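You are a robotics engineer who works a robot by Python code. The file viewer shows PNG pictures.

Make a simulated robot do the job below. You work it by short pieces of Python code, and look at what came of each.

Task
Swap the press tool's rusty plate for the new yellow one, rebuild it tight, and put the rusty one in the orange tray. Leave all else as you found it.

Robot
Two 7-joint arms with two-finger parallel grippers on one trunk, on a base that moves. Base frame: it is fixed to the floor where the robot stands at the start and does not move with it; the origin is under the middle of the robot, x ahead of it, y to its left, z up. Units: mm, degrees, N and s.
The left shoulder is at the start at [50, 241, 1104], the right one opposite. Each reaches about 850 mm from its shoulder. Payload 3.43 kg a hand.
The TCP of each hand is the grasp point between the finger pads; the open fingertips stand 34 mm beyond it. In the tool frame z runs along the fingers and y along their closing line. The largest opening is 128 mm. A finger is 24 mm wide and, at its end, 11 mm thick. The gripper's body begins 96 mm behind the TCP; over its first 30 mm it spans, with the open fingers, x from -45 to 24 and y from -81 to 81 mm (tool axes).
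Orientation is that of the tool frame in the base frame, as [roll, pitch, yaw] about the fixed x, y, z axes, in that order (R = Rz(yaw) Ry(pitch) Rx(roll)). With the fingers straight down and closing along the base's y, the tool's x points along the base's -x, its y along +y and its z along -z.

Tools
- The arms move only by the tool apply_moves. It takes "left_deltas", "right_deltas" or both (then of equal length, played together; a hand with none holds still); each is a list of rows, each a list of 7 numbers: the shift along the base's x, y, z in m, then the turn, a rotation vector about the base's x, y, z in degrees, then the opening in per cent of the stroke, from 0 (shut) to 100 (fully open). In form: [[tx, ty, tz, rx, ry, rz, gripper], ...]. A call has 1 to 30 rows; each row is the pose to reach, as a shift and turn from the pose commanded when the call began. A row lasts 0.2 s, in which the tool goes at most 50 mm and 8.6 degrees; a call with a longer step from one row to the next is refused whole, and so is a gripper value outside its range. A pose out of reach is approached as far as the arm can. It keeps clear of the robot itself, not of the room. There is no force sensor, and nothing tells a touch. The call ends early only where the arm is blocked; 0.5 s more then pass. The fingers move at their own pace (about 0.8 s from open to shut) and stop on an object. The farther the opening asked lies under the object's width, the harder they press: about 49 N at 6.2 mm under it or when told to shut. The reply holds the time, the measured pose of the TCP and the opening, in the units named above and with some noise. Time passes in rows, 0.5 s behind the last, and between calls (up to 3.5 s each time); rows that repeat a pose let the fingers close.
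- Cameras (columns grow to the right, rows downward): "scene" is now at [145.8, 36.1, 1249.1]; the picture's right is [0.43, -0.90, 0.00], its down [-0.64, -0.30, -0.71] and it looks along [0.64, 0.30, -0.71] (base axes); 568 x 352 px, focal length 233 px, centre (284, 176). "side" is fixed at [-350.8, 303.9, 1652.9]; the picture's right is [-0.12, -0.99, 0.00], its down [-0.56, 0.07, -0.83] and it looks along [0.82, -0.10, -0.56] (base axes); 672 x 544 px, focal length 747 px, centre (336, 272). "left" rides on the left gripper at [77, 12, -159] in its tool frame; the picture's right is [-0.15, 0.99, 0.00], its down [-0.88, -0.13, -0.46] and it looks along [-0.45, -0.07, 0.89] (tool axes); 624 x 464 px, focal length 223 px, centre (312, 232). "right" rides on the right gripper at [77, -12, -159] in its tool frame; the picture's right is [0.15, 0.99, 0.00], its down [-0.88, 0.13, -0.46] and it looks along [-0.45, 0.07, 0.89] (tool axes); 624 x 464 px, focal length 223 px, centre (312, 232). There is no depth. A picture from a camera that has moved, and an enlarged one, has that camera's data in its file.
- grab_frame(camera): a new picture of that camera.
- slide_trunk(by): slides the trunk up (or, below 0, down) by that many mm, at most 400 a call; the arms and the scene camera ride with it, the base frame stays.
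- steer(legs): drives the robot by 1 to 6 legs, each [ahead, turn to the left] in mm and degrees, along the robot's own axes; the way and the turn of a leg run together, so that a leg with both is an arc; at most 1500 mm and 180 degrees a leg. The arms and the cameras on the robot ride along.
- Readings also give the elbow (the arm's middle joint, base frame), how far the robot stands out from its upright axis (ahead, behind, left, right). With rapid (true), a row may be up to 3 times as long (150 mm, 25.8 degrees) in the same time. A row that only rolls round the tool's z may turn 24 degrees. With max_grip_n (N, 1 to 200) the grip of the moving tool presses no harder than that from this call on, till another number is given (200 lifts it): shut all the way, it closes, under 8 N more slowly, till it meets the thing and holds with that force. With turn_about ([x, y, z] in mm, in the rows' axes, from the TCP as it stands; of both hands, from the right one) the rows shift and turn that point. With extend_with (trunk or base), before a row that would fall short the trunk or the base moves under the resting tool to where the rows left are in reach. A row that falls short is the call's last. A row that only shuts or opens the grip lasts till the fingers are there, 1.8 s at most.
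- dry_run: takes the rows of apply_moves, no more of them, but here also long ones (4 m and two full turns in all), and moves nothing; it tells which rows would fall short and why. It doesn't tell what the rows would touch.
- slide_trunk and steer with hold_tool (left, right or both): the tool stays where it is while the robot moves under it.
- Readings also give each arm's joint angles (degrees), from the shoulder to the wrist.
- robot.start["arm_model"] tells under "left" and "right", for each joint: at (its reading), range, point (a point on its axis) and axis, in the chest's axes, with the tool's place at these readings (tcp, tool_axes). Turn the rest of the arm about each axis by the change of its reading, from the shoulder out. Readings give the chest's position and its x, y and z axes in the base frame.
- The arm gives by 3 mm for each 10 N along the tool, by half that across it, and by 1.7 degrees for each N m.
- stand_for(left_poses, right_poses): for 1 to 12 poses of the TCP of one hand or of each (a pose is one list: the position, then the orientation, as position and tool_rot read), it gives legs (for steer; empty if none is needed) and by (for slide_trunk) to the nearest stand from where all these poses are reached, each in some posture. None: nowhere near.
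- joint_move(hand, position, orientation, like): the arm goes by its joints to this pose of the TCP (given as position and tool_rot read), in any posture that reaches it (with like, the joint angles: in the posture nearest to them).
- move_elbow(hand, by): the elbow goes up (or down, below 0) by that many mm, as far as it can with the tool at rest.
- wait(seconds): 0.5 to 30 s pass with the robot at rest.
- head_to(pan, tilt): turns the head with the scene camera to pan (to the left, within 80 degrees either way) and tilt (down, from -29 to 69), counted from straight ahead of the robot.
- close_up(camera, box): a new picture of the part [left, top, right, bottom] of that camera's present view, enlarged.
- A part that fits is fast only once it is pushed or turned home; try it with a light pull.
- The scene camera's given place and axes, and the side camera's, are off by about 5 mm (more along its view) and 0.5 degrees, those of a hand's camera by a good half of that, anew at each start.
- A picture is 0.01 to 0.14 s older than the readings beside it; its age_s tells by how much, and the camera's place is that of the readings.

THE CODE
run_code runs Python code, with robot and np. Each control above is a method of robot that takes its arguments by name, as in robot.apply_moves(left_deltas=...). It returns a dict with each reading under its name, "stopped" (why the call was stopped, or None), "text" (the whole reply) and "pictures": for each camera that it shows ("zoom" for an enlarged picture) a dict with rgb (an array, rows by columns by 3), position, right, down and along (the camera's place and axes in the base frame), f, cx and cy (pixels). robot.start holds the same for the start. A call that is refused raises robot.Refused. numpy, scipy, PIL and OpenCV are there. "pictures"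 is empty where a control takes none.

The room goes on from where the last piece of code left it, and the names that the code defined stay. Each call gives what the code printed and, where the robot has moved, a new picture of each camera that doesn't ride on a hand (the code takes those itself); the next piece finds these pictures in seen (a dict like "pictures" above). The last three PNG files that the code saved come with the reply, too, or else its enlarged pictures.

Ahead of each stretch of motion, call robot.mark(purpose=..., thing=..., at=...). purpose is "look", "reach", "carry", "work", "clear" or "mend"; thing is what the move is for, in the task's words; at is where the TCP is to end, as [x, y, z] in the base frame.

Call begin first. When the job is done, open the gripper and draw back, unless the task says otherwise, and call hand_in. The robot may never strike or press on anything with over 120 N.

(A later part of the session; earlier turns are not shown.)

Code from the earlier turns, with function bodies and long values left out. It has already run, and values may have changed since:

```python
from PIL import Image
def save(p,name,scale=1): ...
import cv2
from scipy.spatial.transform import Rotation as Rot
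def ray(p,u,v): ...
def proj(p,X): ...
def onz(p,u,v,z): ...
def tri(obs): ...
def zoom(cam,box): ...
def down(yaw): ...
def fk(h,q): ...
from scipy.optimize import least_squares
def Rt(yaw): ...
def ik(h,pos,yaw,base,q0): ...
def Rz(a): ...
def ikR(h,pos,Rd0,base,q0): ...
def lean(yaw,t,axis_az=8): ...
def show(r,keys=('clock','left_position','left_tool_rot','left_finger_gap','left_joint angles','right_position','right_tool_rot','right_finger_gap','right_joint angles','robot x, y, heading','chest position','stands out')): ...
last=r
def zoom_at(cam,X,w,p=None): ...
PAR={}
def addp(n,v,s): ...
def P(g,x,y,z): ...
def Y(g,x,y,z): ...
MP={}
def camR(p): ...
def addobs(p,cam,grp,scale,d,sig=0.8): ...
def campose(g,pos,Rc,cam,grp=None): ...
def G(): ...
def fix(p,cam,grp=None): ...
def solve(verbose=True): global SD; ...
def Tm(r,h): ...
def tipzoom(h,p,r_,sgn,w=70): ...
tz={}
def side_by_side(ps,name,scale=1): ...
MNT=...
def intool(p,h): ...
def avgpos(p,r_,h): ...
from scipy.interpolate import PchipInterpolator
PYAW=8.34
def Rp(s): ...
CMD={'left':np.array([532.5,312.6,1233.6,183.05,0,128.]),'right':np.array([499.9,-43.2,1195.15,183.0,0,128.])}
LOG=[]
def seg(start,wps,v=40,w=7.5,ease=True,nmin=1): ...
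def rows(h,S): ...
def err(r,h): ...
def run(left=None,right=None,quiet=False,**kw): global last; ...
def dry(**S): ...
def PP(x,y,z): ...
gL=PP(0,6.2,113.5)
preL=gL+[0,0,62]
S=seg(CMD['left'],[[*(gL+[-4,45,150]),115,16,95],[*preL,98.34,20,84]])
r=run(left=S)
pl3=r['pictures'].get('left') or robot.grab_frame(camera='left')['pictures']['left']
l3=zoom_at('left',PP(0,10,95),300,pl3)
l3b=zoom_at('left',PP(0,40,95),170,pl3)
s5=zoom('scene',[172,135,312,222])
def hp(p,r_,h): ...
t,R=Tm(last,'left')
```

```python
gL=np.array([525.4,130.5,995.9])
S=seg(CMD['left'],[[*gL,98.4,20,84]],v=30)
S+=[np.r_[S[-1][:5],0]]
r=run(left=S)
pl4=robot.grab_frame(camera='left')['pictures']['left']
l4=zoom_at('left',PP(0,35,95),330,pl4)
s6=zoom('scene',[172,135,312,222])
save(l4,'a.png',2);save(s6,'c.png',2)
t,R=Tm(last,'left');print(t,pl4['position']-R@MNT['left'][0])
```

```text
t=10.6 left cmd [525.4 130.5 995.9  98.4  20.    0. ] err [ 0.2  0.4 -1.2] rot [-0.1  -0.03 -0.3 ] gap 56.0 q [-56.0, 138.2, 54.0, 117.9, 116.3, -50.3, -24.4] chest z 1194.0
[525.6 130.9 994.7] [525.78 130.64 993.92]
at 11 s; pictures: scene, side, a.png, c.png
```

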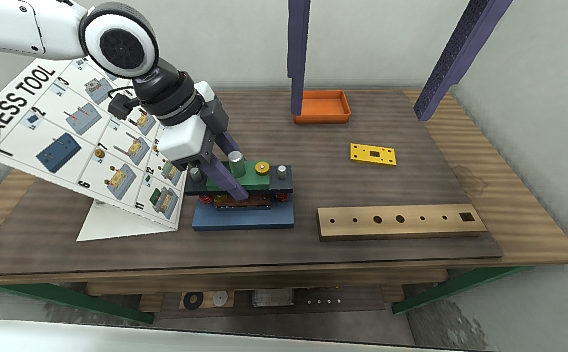

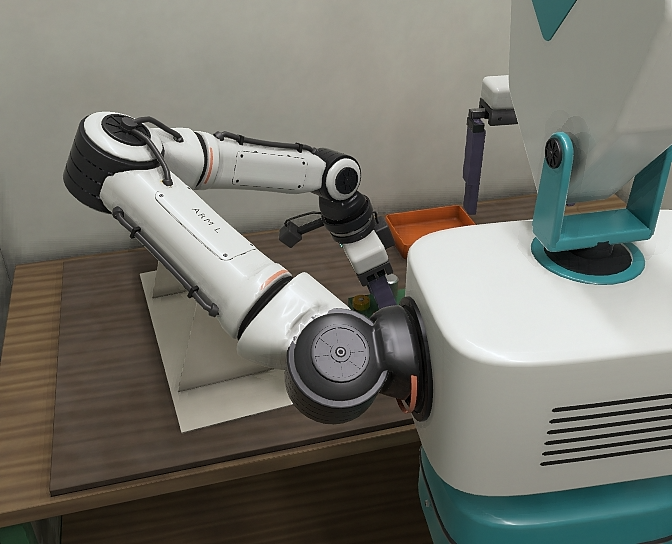

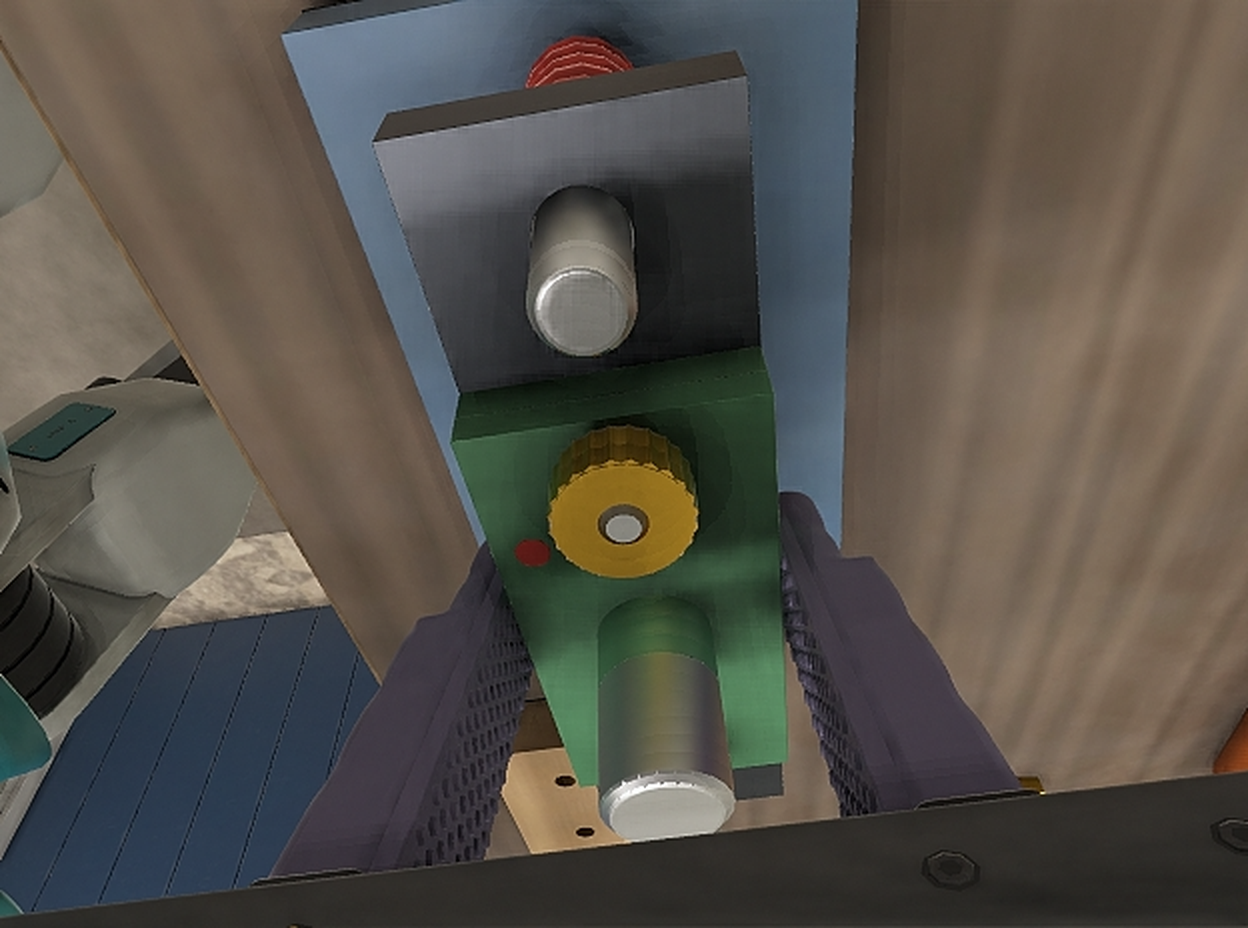

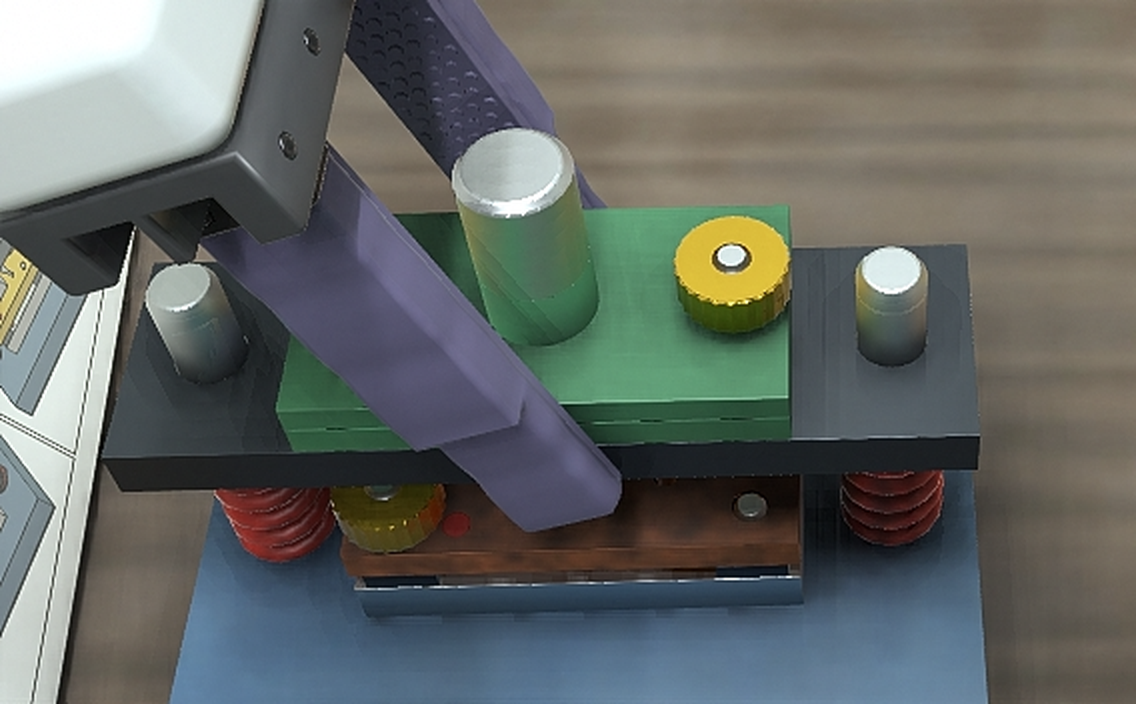

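```python
GRIPL=CMD['left'].copy()
robot.mark(purpose='carry',thing="press tool's upper half",at=[385,345,1130])
S=seg(CMD['left'],[CMD['left']+[0,0,32,0,0,0]],v=8)
r=run(left=S)
pl5=robot.grab_frame(camera='left')['pictures']['left']
def samebox(cam,z,full_f):
    k=z['f']/full_f;H,W=z['rgb'].shape[:2];cx,cy=W/2,H/2
    l=cx-z['cx']/k;t=cy-z['cy']/k
    return [round(l),round(t),round(l+W/k),round(t+H/k)]
boxL=samebox('left',l4,pl4['f']);print(boxL)
l5=zoom('left',boxL)
s7=zoom('scene',[172,135,312,222])
save(l5,'a.png',2);save(s7,'c.png',2)
t,R=Tm(last,'left');print(t,pl5['position']-R@MNT['left'][0])
```

```text
t=13.0 left cmd [ 525.4  130.5 1027.9   98.4   20.     0. ] err [-0.2  0.4 -1.4] rot [ 0.17  0.19 -0.26] gap 56.0 q [-52.6, 137.9, 56.5, 117.0, 120.6, -54.8, -25.2] chest z 1193.7
[139, 63, 469, 308]
[ 525.2  130.9 1026.5] [ 525.66  130.13 1026.4 ]
at 13 s; pictures: scene, side, a.png, c.png
```

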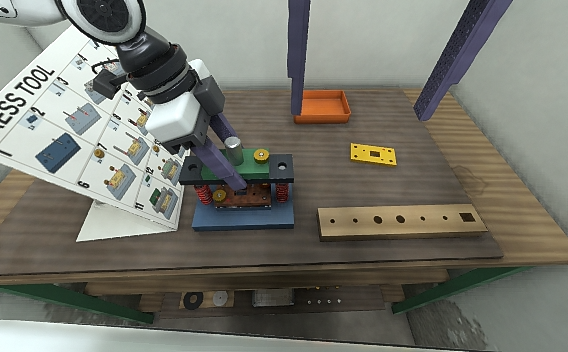

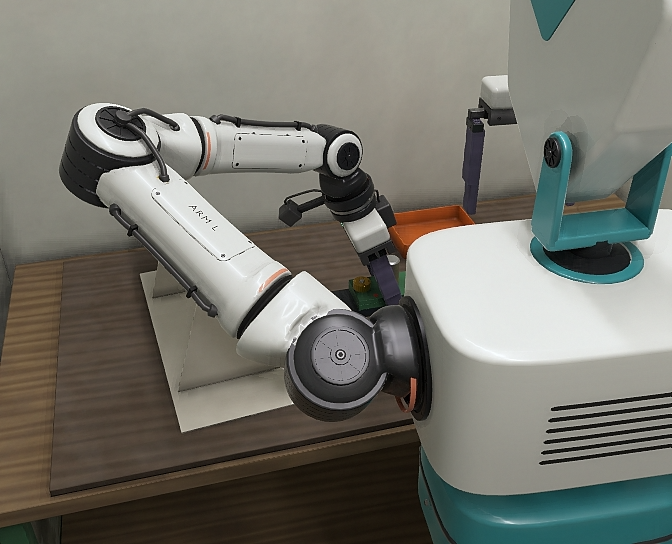

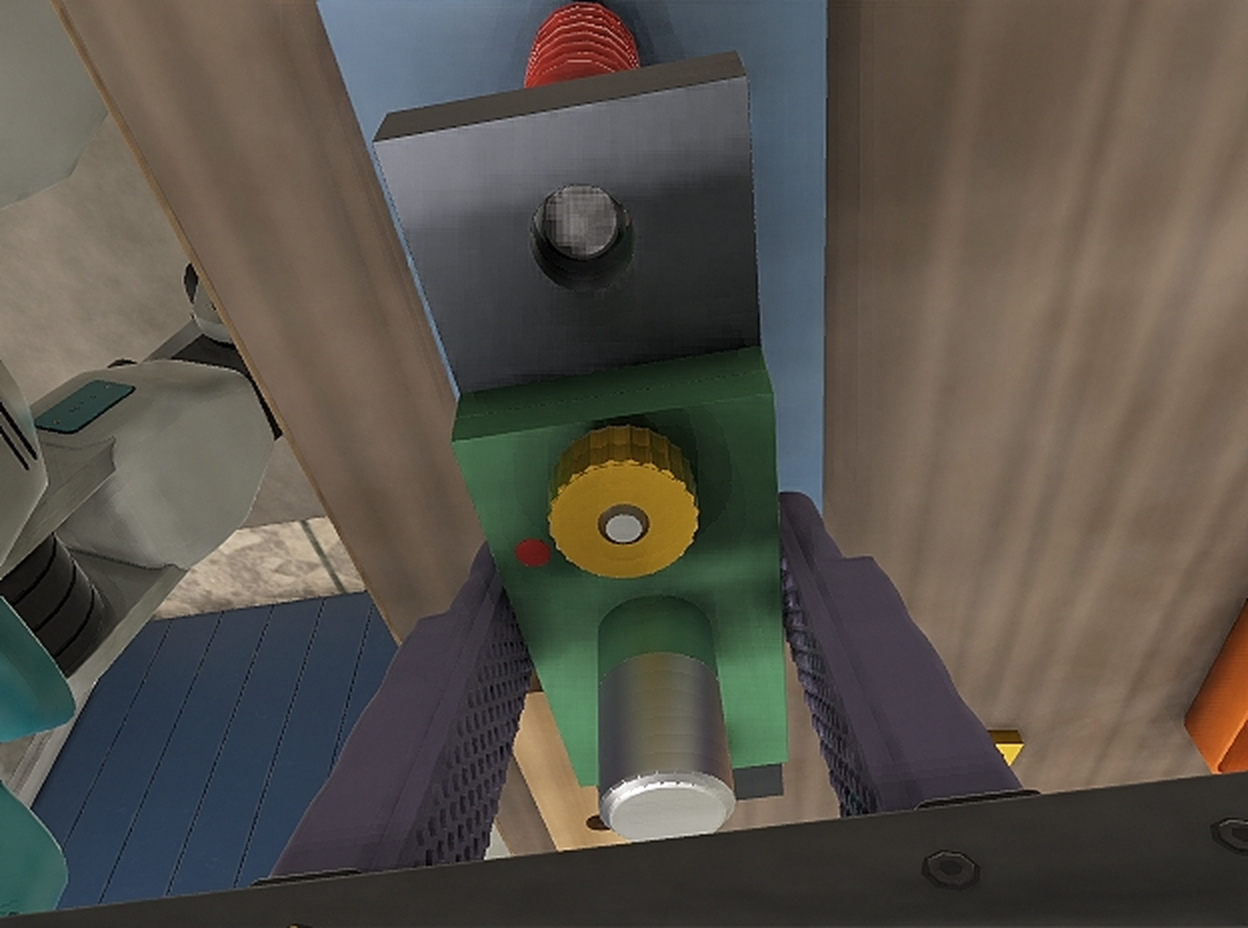

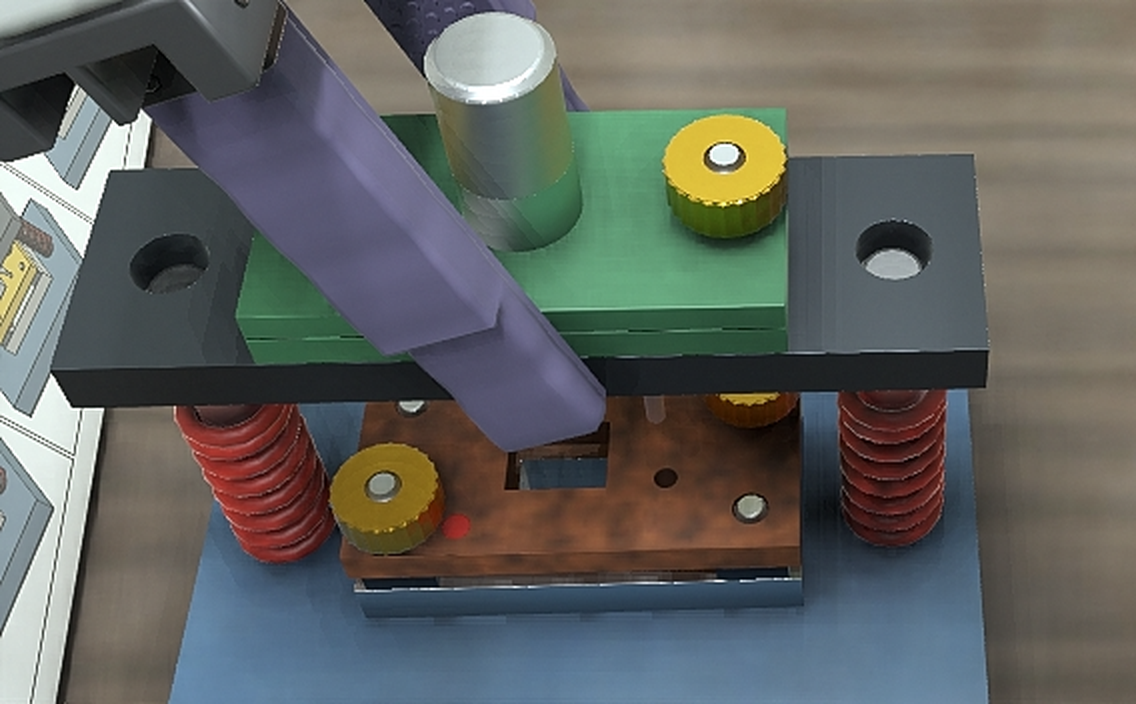

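```python
ENGL=CMD['left'].copy()
PARK=np.array([500,420,1255,98.4,20,0.])
robot.mark(purpose='carry',thing="press tool's upper half",at=[500,420,1255])
S=seg(CMD['left'],[ENGL+[0,0,18,0,0,0]],v=9,ease=False)
S+=seg(S[-1],[ENGL+[0,0,45,0,0,0],[524,150,1120,98.4,20,0],[516,260,1200,98.4,20,0],PARK],v=36)
print(len(S));print(np.array(S)[:,:3].round().tolist())
d=robot.dry_run(left_deltas=rows('left',S))['text'];print(d)
if d.startswith('every'):
    r=run(left=S)
    s8=zoom('scene',[182,157,302,231])
    l6=zoom('left',boxL)
    save(l6,'a.png',1.5);save(s8,'c.png',2.5)
```

```text
15
[[525.0, 130.0, 1037.0], [525.0, 130.0, 1046.0], [525.0, 130.0, 1059.0], [525.0, 133.0, 1087.0], [524.0, 149.0, 1118.0], [523.0, 169.0, 1142.0], [521.0, 195.0, 1163.0], [519.0, 225.0, 1182.0], [516.0, 255.0, 1198.0], [514.0, 285.0, 1212.0], [511.0, 315.0, 1224.0], [508.0, 346.0, 1236.0], [505.0, 378.0, 1246.0], [502.0, 407.0, 1252.0], [500.0, 420.0, 1255.0]]
every row is in reach
t=17.2 left cmd [ 500.   420.  1255.    98.4   20.     0. ] err [-1.3 -0.1  0.4] rot [-0.14  0.24  0.  ] gap 56.0 q [-32.7, 114.2, 65.9, 79.5, 128.1, -114.1, -60.9] chest z 1196.3
at 17 s; pictures: scene, side, a.png, c.png
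```

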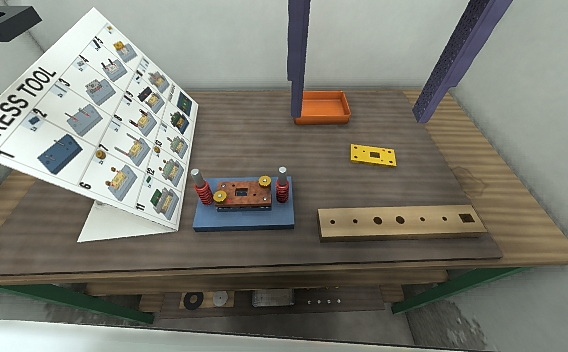

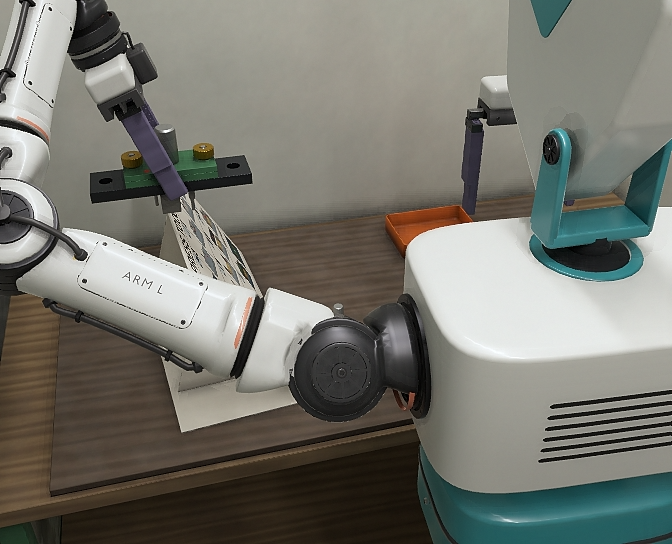

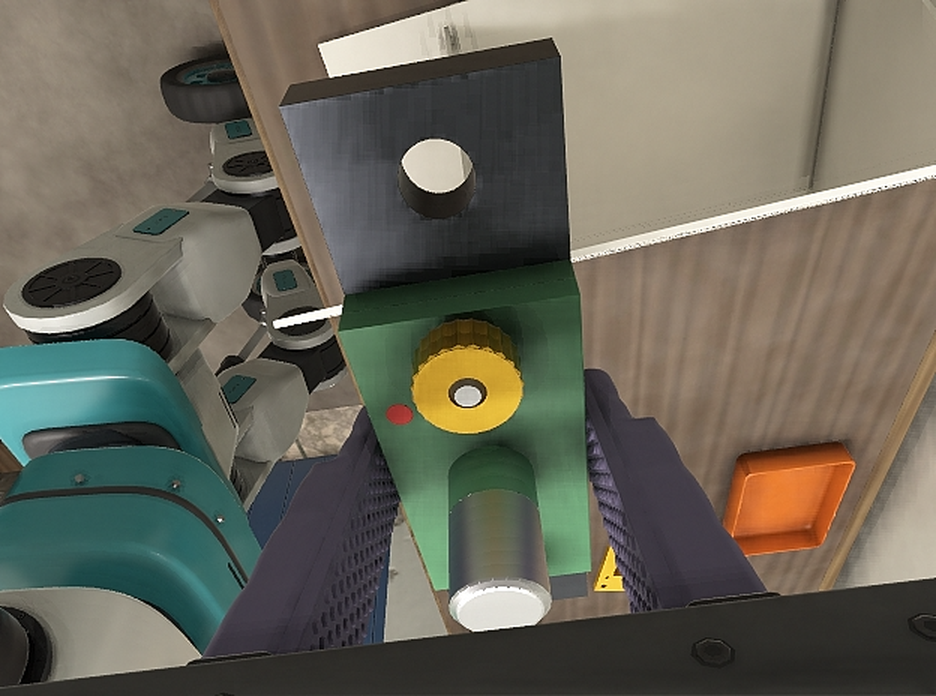

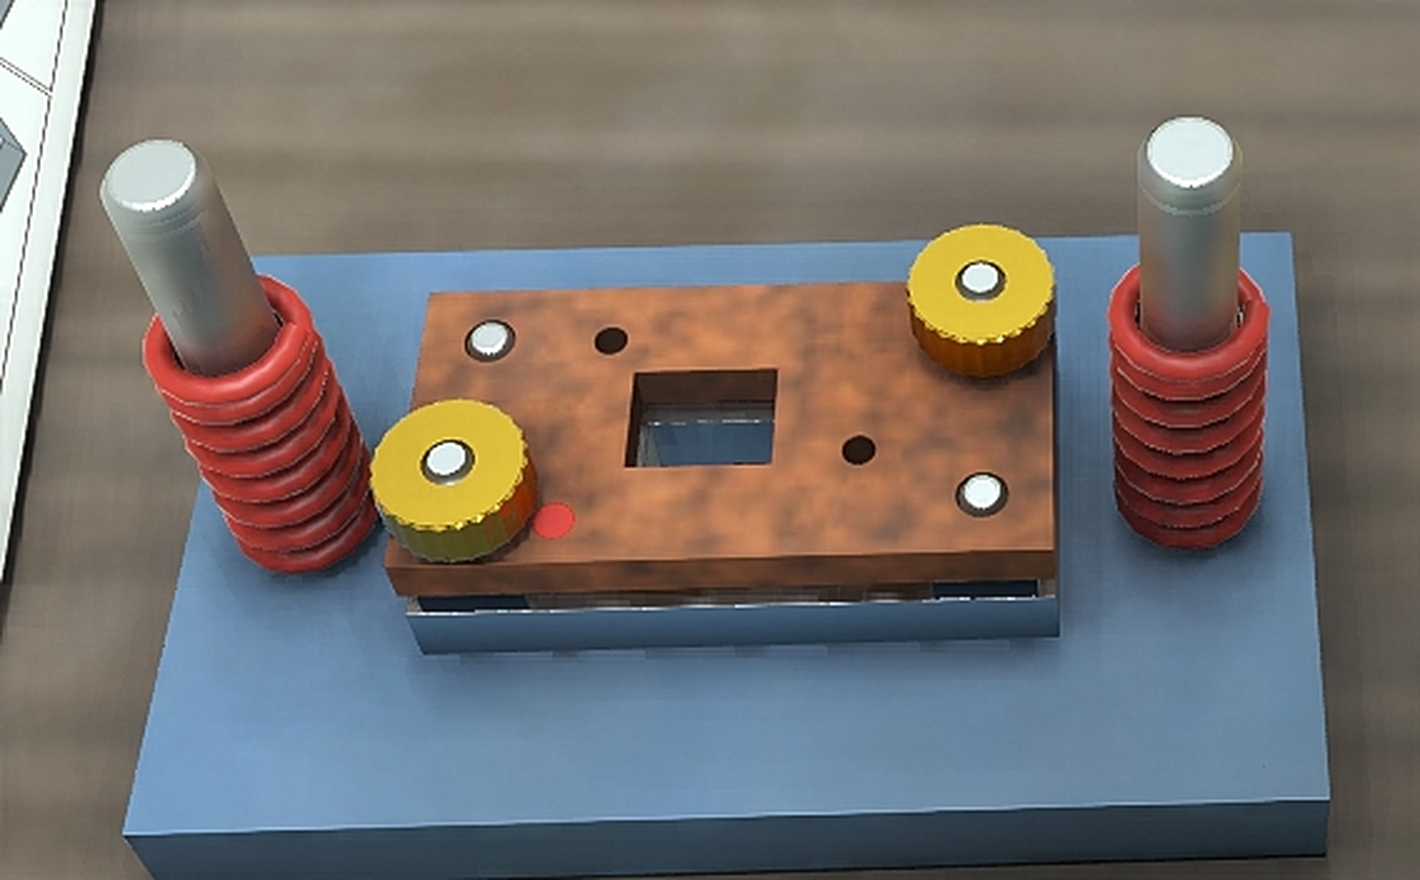

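```python
addobs(s8,'scene','sc3',2.5,{'Lpillar top':(151,175),'Rpillar top':(1189,152),'low stud':(446,460),'low stud2':(980,277),'dowel':(981,491),'dowel2':(489,338),'rust BL top':(430,293),'rust FL top':(386,567),'rust FR top':(1055,548),'base FL top':(122,833),'base FR top':(1330,798),'base BR top':(1291,232),'die FL bot':(424,655),'die FR bot':(1059,636),'base FR bot':(1326,855)})
solve()
g=G();q=fix(s8,'scene','sc3')
def toP(X,g=None):
    g=g or G();return Rz(-g['pyaw'])@(np.array(X)-[g['px'],g['py'],g['pz']])
def circ(c,r,n=60):
    a=np.linspace(0,2*np.pi,n);return np.array(c)+np.c_[r*np.cos(a),r*np.sin(a),0*a]
def overlay(p,curves,name=None,scale=2,col=(255,0,255)):
    im=np.array(Image.fromarray(p['rgb']).resize((int(p['rgb'].shape[1]*scale),int(p['rgb'].shape[0]*scale)),Image.LANCZOS))
    for c in curves:
        uv=proj(p,np.array(c))*scale-0.5
        cv2.polylines(im,[np.round(uv*16).astype(np.int32)],False,col,1,cv2.LINE_AA,4)
    if name: Image.fromarray(im).save(name)
    return im
cur=[]
for s_ in (1,-1):
    for z in (51,64): cur.append(circ(PP(-17*s_,43*s_,z),13))
    cur.append(circ(PP(0,78*s_,80),12.5));cur.append(circ(PP(0,78*s_,23),12.5));cur.append(circ(PP(0,78*s_,118),8))
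    cur.append(circ(PP(-17*s_,-43*s_,51),4.2))
overlay(q,cur,'a.png',2.5)
# finger outline from the scene picture s5 (left hand, near finger)
t,R=Tm(LOG[0][1],'left');t=np.array([523.6,131.7,1058]);q5=fix(s5,'scene','sc2')
def onplane(p,u,v,X0,n):
    o,d=ray(p,u,v);return o+d*((X0-o)@n)/(d@n)
for nm,uv,yo in [('tipL',(470,435),11),('tipR',(566,413),11),('stepL',(330,330),18),('stepR',(449,297),18),('edge top inner',(262,0),0),('edge inner',(447,213),0),('tip inner',(575,375),0),('far tipL',(515,71),-89),('far tipR',(606,43),-89),('far up',(461,0),-89)]:
    X=onplane(q5,uv[0]/2,uv[1]/2,t+R@[0,-(44.5+yo),0],R[:,1]);print(nm,R.T@(X-t))
# finger thickness from the right camera: points on the near face x=+12
qq=fix(intool(tz['right',1],'right'),'right')
for uv in [(1463,201),(1520,204),(1560,232),(1640,315),(1730,400),(1810,418),(1870,480)]:
    print(uv,onplane(qq,(uv[0]-936)/1.5,uv[1]/1.5,np.array([11.6,0,0]),np.array([1.,0,0]))-[0,64,0])
```

```text
rms 0.5575884463120314 n 218
scene_t0=-3.51±0.63; scene_r0=-0.22±0.08; scene_t1=5.08±0.85; scene_r1=0.18±0.07; scene_t2=1.79±0.97; scene_r2=-0.49±0.06; side_t0=-3.28±1.80; side_r0=0.08±0.09; side_t1=0.86±1.88; side_r1=-0.08±0.09; side_t2=-3.26±2.02; side_r2=-0.00±0.06; left_t0=-0.02±0.39; left_r0=-0.09±0.07; left_t1=1.40±0.49; left_r1=0.16±0.07; left_t2=-0.77±0.94; left_r2=0.11±0.06; right_t0=-0.80±0.45; right_r0=-0.05±0.11; right_t1=2.12±0.58; right_r1=0.02±0.08; right_t2=4.80±0.99; right_r2=0.09±0.06; px=525.75±0.39; py=124.73±0.37; pz=882.38±0.99; pyaw=8.33±0.07; bw=59.85±0.13; bl=99.79±0.17; bh=21.60±0.21; dw=27.74±0.07; dl=54.78±0.10; dh=35.33±0.29; rb=41.58±0.26; rt=51.12±0.27; kw=27.80±0.09; kl=96.78±0.17; kb=81.75±0.30; kt=95.19±0.28; gt=111.21±0.31; sh=156.23±0.39; pil=77.96±0.15; pilh=120.40±0.32; sx=17.04±0.12; sy=42.97±0.10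; ust=126.32±0.33; lst=66.41±0.34; dow=52.44±0.31; yx=702.26±0.73; yy=-165.75±0.70; yyaw=176.11±0.12; usy=42.94±0.11; fx=11.65±0.10; fo=0.77±0.31; fz=33.58±0.58
tipL [  9.54 -55.5   32.44]
tipR [-10.85 -55.5   32.88]
stepL [  9.69 -62.5  -12.98]
stepR [-13.75 -62.5  -13.3 ]
edge top inner [-11.36 -44.5  -68.39]
edge inner [-12.02 -44.5  -15.05]
tip inner [-10.38 -44.5   35.66]
far tipL [10.66 44.5  32.81]
far tipR [-12.22  44.5   32.55]
far up [11.03 44.5   9.8 ]
(1463, 201) [11.6   0.33 32.98]
(1520, 204) [11.6   6.75 34.57]
(1560, 232) [11.6   8.49 27.59]
(1640, 315) [11.6   8.96  7.86]
(1730, 400) [11.6  10.15 -8.77]
(1810, 418) [ 11.6   16.28 -10.28]
(1870, 480) [ 11.6   16.15 -20.77]
at 17 s; pictures: a.png
```

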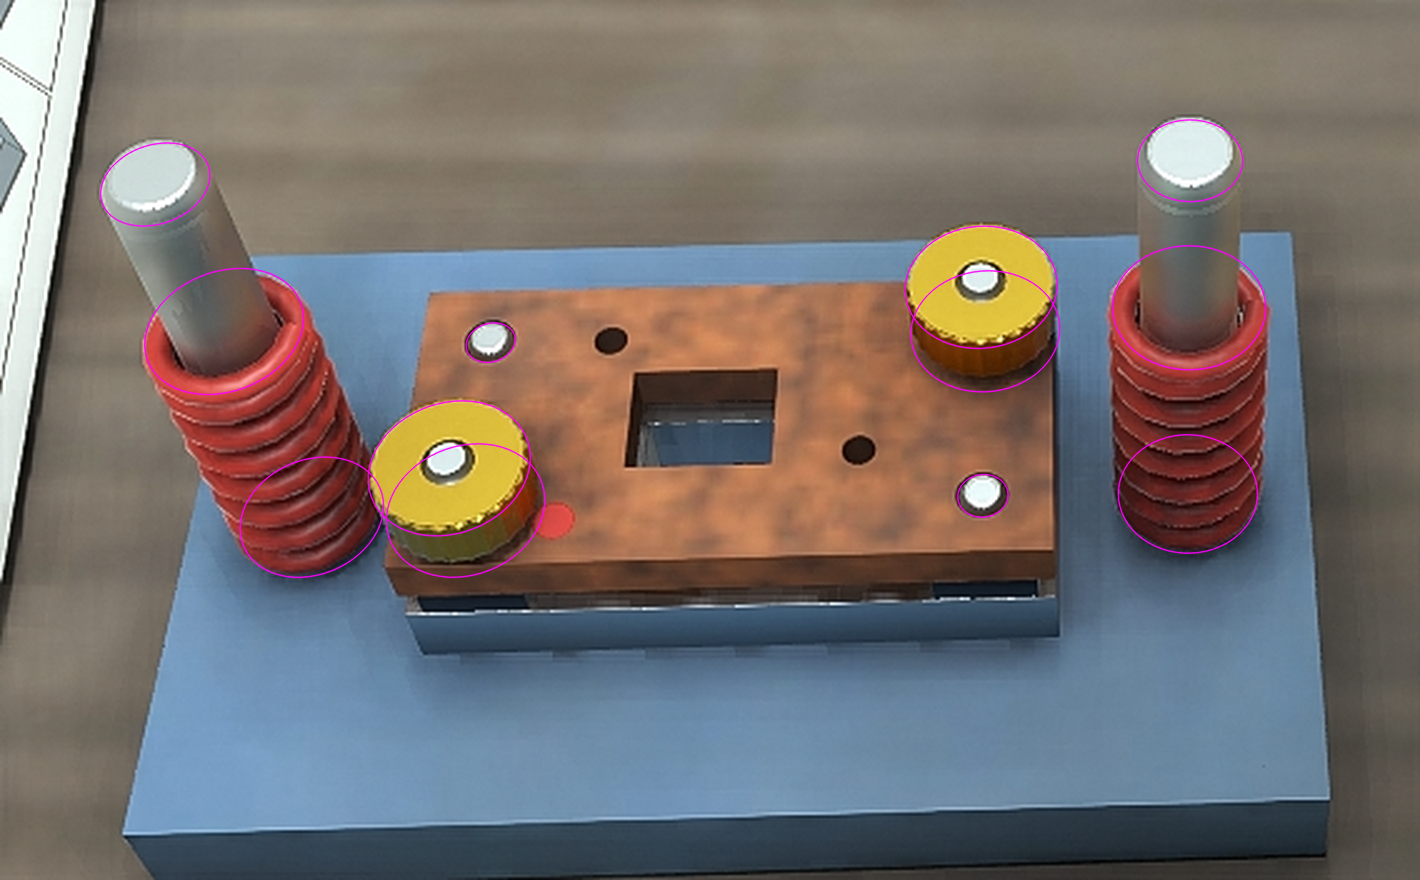

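```python
N2=PP(17,-43,88);N1=PP(-17,43,88);print(N1,N2)
Y0,Y1=27.4,117.4
def setgap(S,gap,i0=0):
    for s in S[i0:]: s[5]=gap
    return S
robot.mark(purpose='reach',thing='far right nut on the rusty plate',at=[float(x) for x in N2])
S=seg(CMD['right'],[[*(N2+[-8,-25,110]),75,0,128],[*(N2+[0,0,45]),Y0,0,128]],v=40,w=8.2)
setgap(S,36,4)
print(len(S));print(np.array(S).round().tolist())
d=robot.dry_run(right_deltas=rows('right',S))['text'];print(d)
```

```text
[502.69 164.82 970.38] [548.8   84.65 970.38]
21
[[502.0, -39.0, 1192.0, 180.0, 0.0, 128.0], [505.0, -31.0, 1186.0, 173.0, 0.0, 128.0], [509.0, -22.0, 1179.0, 165.0, 0.0, 128.0], [513.0, -13.0, 1171.0, 157.0, 0.0, 128.0], [516.0, -4.0, 1164.0, 149.0, 0.0, 36.0], [520.0, 4.0, 1155.0, 141.0, 0.0, 36.0], [523.0, 12.0, 1147.0, 133.0, 0.0, 36.0], [526.0, 20.0, 1138.0, 125.0, 0.0, 36.0], [529.0, 27.0, 1130.0, 117.0, 0.0, 36.0], [531.0, 34.0, 1121.0, 109.0, 0.0, 36.0], [534.0, 41.0, 1112.0, 101.0, 0.0, 36.0], [536.0, 47.0, 1102.0, 93.0, 0.0, 36.0], [538.0, 53.0, 1093.0, 85.0, 0.0, 36.0], [540.0, 58.0, 1083.0, 77.0, 0.0, 36.0], [542.0, 63.0, 1073.0, 69.0, 0.0, 36.0], [544.0, 68.0, 1063.0, 61.0, 0.0, 36.0], [545.0, 73.0, 1052.0, 53.0, 0.0, 36.0], [546.0, 77.0, 1041.0, 45.0, 0.0, 36.0], [548.0, 80.0, 1030.0, 37.0, 0.0, 36.0], [548.0, 83.0, 1020.0, 31.0, 0.0, 36.0], [549.0, 85.0, 1015.0, 27.0, 0.0, 36.0]]
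every row is in reach
at 17 s; pictures: scene, side
```

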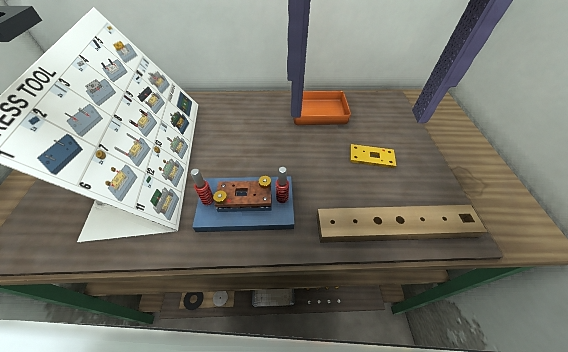

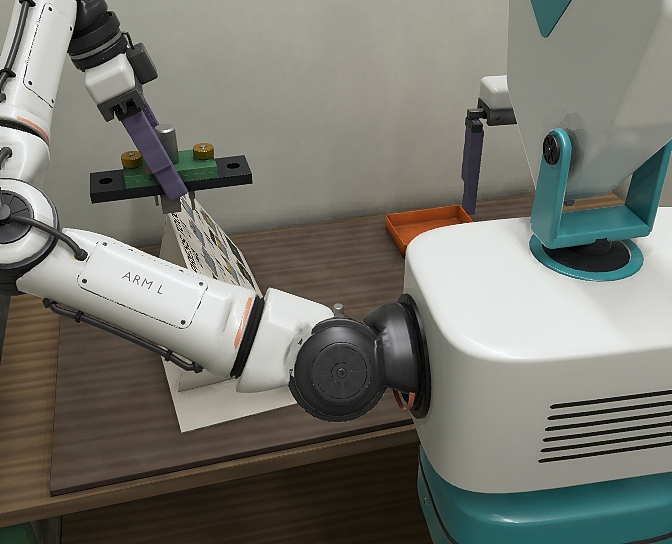

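```python
def clear(S,start,gapmin=26):
    """least distance of the fingers to pillars and springs along the rows"""
    best=1e9;S=[start]+list(S)
    for a,b in zip(S[:-1],S[1:]):
        for t in np.linspace(0,1,5):
            s=a+(b-a)*t;R=Rp(s)
            for gp in {max(a[5],gapmin),max(b[5],gapmin)}:
                for sg in (1,-1):
                    for z,rad in [(z,12.5) for z in range(22,83,6)]+[(z,8) for z in range(84,121,4)]:
                        X=R.T@(PP(0,78*sg,z)-s[:3])
                        if X[2]>34.5: continue
                        th=11 if X[2]>-10 else 19
                        dx=max(abs(X[0])-12,0);y=abs(X[1]);dy=max(gp/2-y,y-gp/2-th,0)
                        best=min(best,np.hypot(dx,dy)-rad)
    return round(best,1)
print(clear(S,CMD['right']))
r=run(right=S)
def handpics(h,X,w):
    p=robot.grab_frame(camera=h)['pictures'][h]
    return p,hp(zoom_at(h,X,w,p),last,h)
pr3,r3=handpics('right',PP(0,0,55),260)
SB=[182,157,302,231]
s9=zoom('scene',SB)
save(r3,'a.png',2);save(s9,'c.png',2)
t,R=Tm(last,'right');print(t,pr3['position']-R@MNT['right'][0])
```

```text
7.5
t=22.3 right cmd [ 548.8    84.65 1015.38   27.4     0.     36.  ] err [-0.7   0.15 -1.38] rot [-0.   0.   0.1] gap 36.4 q [115.9, -0.5, -110.4, 83.9, -60.9, 74.3, 51.1] chest z 1193.7
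[ 548.1   84.8 1014. ] [ 547.26   84.83 1014.7 ]
at 22 s; pictures: scene, side, a.png, c.png
```

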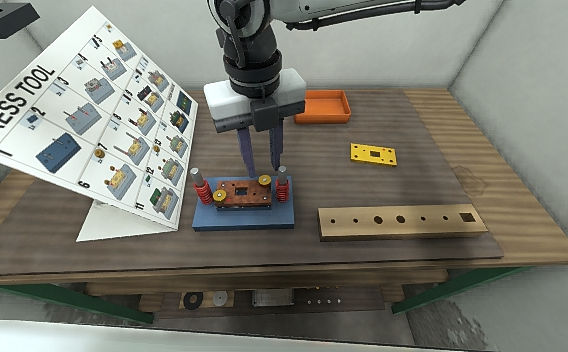

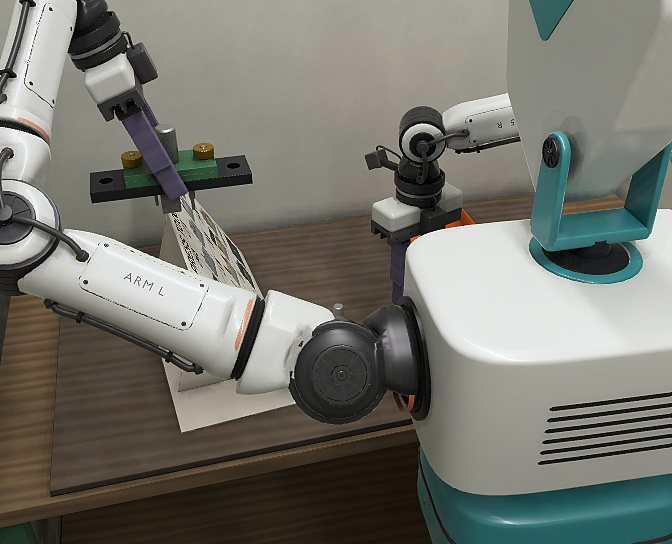

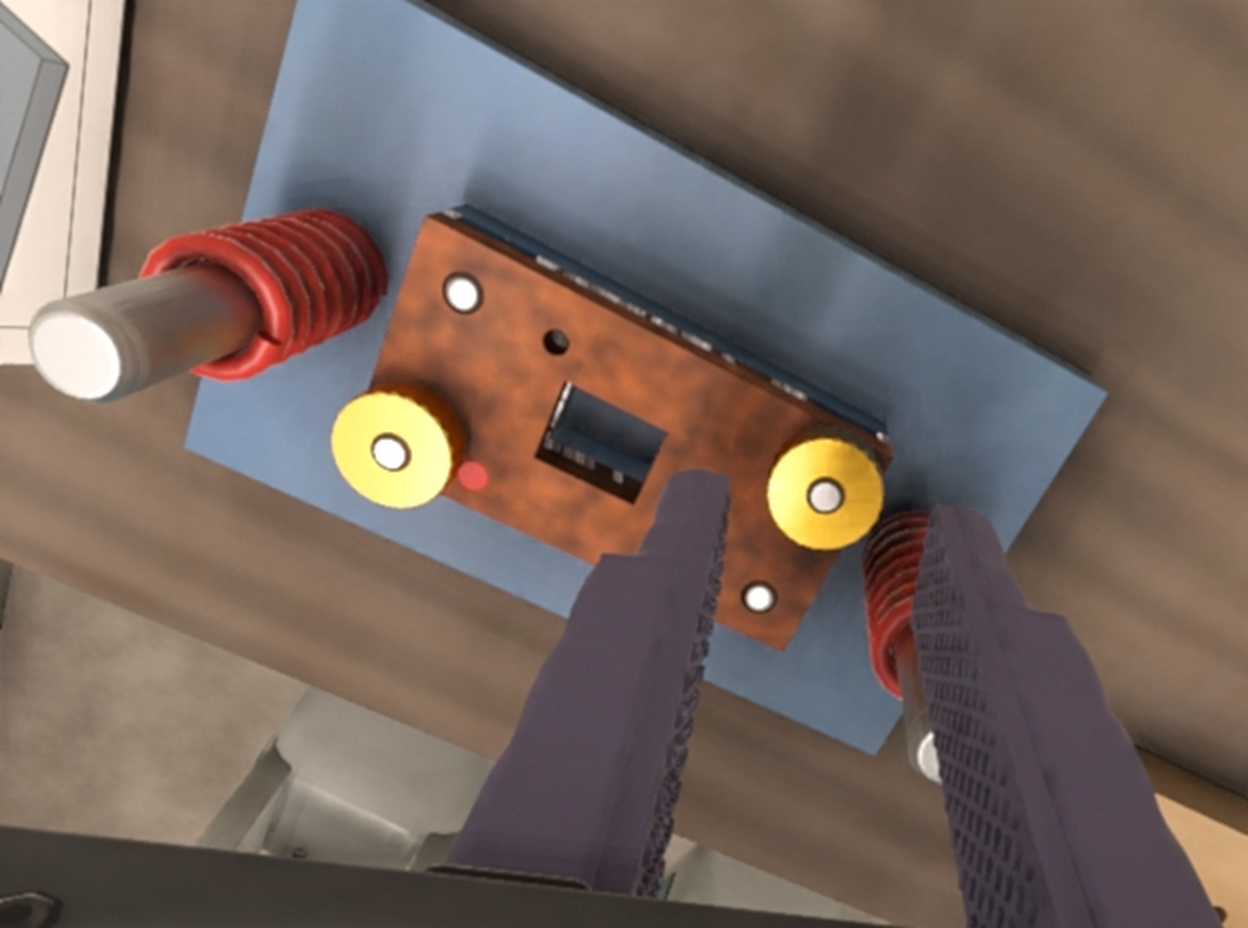

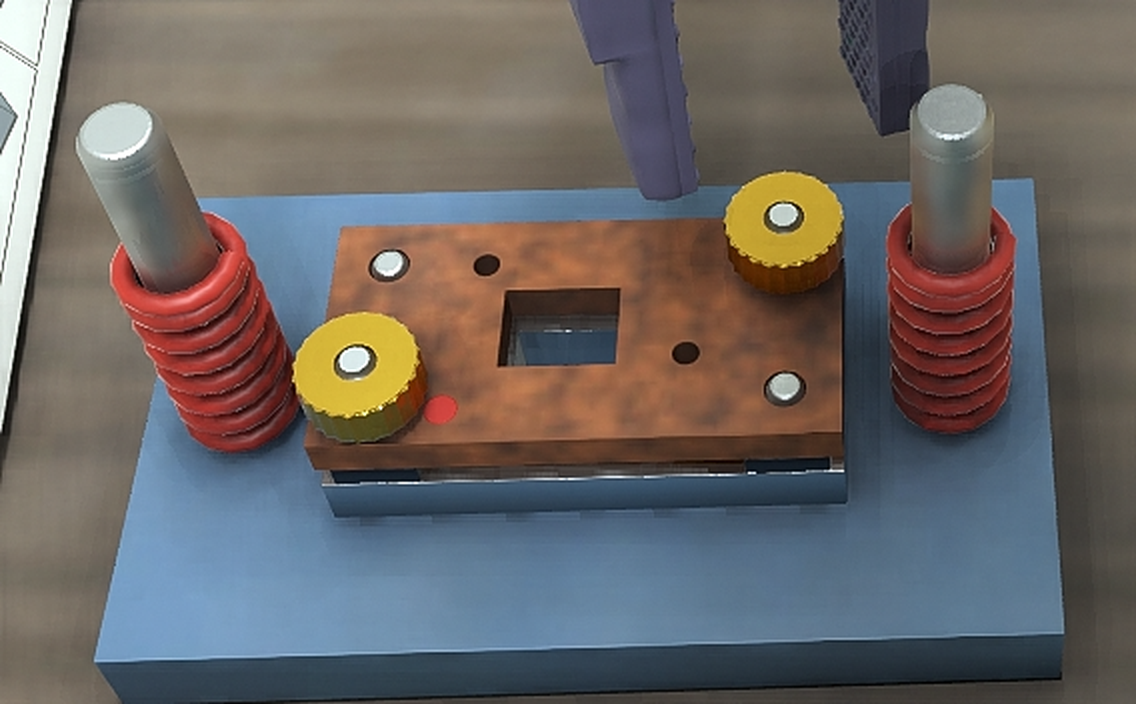

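```python
o3={'Lpillar top':(77,355),'low stud':(391,453),'low stud2':(826,495),'dowel':(759,597),'dowel2':(463,293),'rust BL top':(427,217),'rust FR top':(783,650),'base FL top':(185,446),'base BR top':(1107,394),'base FR top':(876,754),'die BL bot':(464,205)}
addobs(r3,'right','r2',2,o3,1.0)
solve()
def mount(h):
    return campose(G(),MNT[h][0],MNT[h][1],h,'T'+h)
def pnp(p,h,obs,scale=2,r_=None,rs=0.15,pts3=None):
    """tool pose from a hand picture of the model"""
    r_=r_ or last;t0,R0=Tm(r_,h);mt,mR=mount(h);g=G()
    Xs=np.array([MP[k](g) for k in obs]) if pts3 is None else np.array(pts3);uv=np.array(list(obs.values()))/scale
    def f(x):
        R=Rot.from_rotvec(np.radians(x[3:])).as_matrix()@R0;t=t0+x[:3]
        Xc=(Xs-(t+R@mt))@(R@mR)
        e=(np.array([p['cx'],p['cy']])+p['f']*Xc[:,:2]/Xc[:,2:]-uv).ravel()/0.6
        return np.r_[e,x[:3]/1.5,x[3:]/rs]
    s=least_squares(f,np.zeros(6),loss='soft_l1',f_scale=2);x=s.x
    return t0+x[:3],Rot.from_rotvec(np.radians(x[3:])).as_matrix()@R0,np.sqrt(np.mean(s.fun[:-6]**2))*.6
def rep(t,R,h):
    c=CMD[h];print('seen TCP',t,'minus cmd',t-c[:3],'rot',np.degrees(Rot.from_matrix(R@Rp(c).T).as_rotvec()))
t,R,e=pnp(r3,'right',o3);rep(t,R,'right');print(e,PP(17,-43,88),toP(t))
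```

```text
rms 0.5618905268511908 n 229
scene_t0=-3.71±0.60; scene_r0=-0.23±0.08; scene_t1=5.09±0.84; scene_r1=0.19±0.07; scene_t2=1.21±0.93; scene_r2=-0.49±0.06; side_t0=-3.39±1.79; side_r0=0.09±0.09; side_t1=0.72±1.88; side_r1=-0.07±0.09; side_t2=-3.62±1.97; side_r2=0.00±0.06; left_t0=-0.14±0.38; left_r0=-0.08±0.07; left_t1=1.46±0.49; left_r1=0.16±0.06; left_t2=-1.26±0.91; left_r2=0.12±0.06; right_t0=-0.72±0.42; right_r0=-0.06±0.09; right_t1=1.85±0.52; right_r1=0.02±0.07; right_t2=4.06±0.92; right_r2=0.11±0.06; px=525.25±0.30; py=124.75±0.30; pz=882.91±0.90; pyaw=8.33±0.07; bw=59.81±0.12; bl=99.77±0.16; bh=21.61±0.21; dw=27.72±0.07; dl=54.76±0.09; dh=35.33±0.28; rb=41.57±0.26; rt=51.11±0.26; kw=27.79±0.09; kl=96.75±0.15; kb=81.74±0.30; kt=95.18±0.27; gt=111.20±0.30; sh=156.20±0.38; pil=77.92±0.14; pilh=120.38±0.31; sx=17.04±0.11; sy=42.95±0.10; ust=126.31±0.31; lst=66.41±0.32; dow=52.44±0.30; yx=701.68±0.63; yy=-165.69±0.58; yyaw=176.10±0.12; usy=42.93±0.10; fx=11.69±0.10; fo=1.01±0.29; fz=33.76±0.57
seen TCP [ 548.06   85.06 1014.72] minus cmd [-0.74  0.4  -0.66] rot [-0.08  0.03  0.15]
0.5921938435329299 [548.29  84.66 970.91] [ 16.83 -42.58 131.81]
at 22 s; pictures: none, as the robot has not moved
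```

```python
C2=np.array([549.0,84.3,971.5])
S=seg(CMD['right'],[[*C2,Y0,0,36]],v=18)
print(clear(S,CMD['right']))
S+=[np.r_[C2,Y0,0,18]]
r=run(right=S)
pr4,r4=handpics('right',PP(10,-25,55),170)
s10=zoom('scene',SB)
robot.mark(purpose='work',thing='far right nut on the rusty plate',at=[float(x) for x in C2])
S=[np.r_[C2,Y0+a,0,18] for a in (5,12)]
r=run(right=S)
pr5,r5=handpics('right',PP(10,-25,55),170)
s11=zoom('scene',SB)
side_by_side([r4,r5],'a.png',1.5);side_by_side([s10,s11],'c.png',1.7)
```

```text
3.5
t=24.1 right cmd [549.   84.3 971.5  27.4   0.   18. ] err [-0.5  0.7 -0.9] rot [-0.09  0.18  0.2 ] gap 21.6 q [111.9, -1.4, -113.5, 84.7, -64.2, 70.0, 52.3] chest z 1193.6
t=24.9 right cmd [549.   84.3 971.5  39.4   0.   18. ] err [-0.5  0.6 -0.9] rot [-0.22 -0.05 -0.3 ] gap 21.5 q [110.9, -1.0, -112.1, 84.9, -65.9, 71.1, 41.6] chest z 1193.7
at 25 s; pictures: scene, side, a.png, c.png
```

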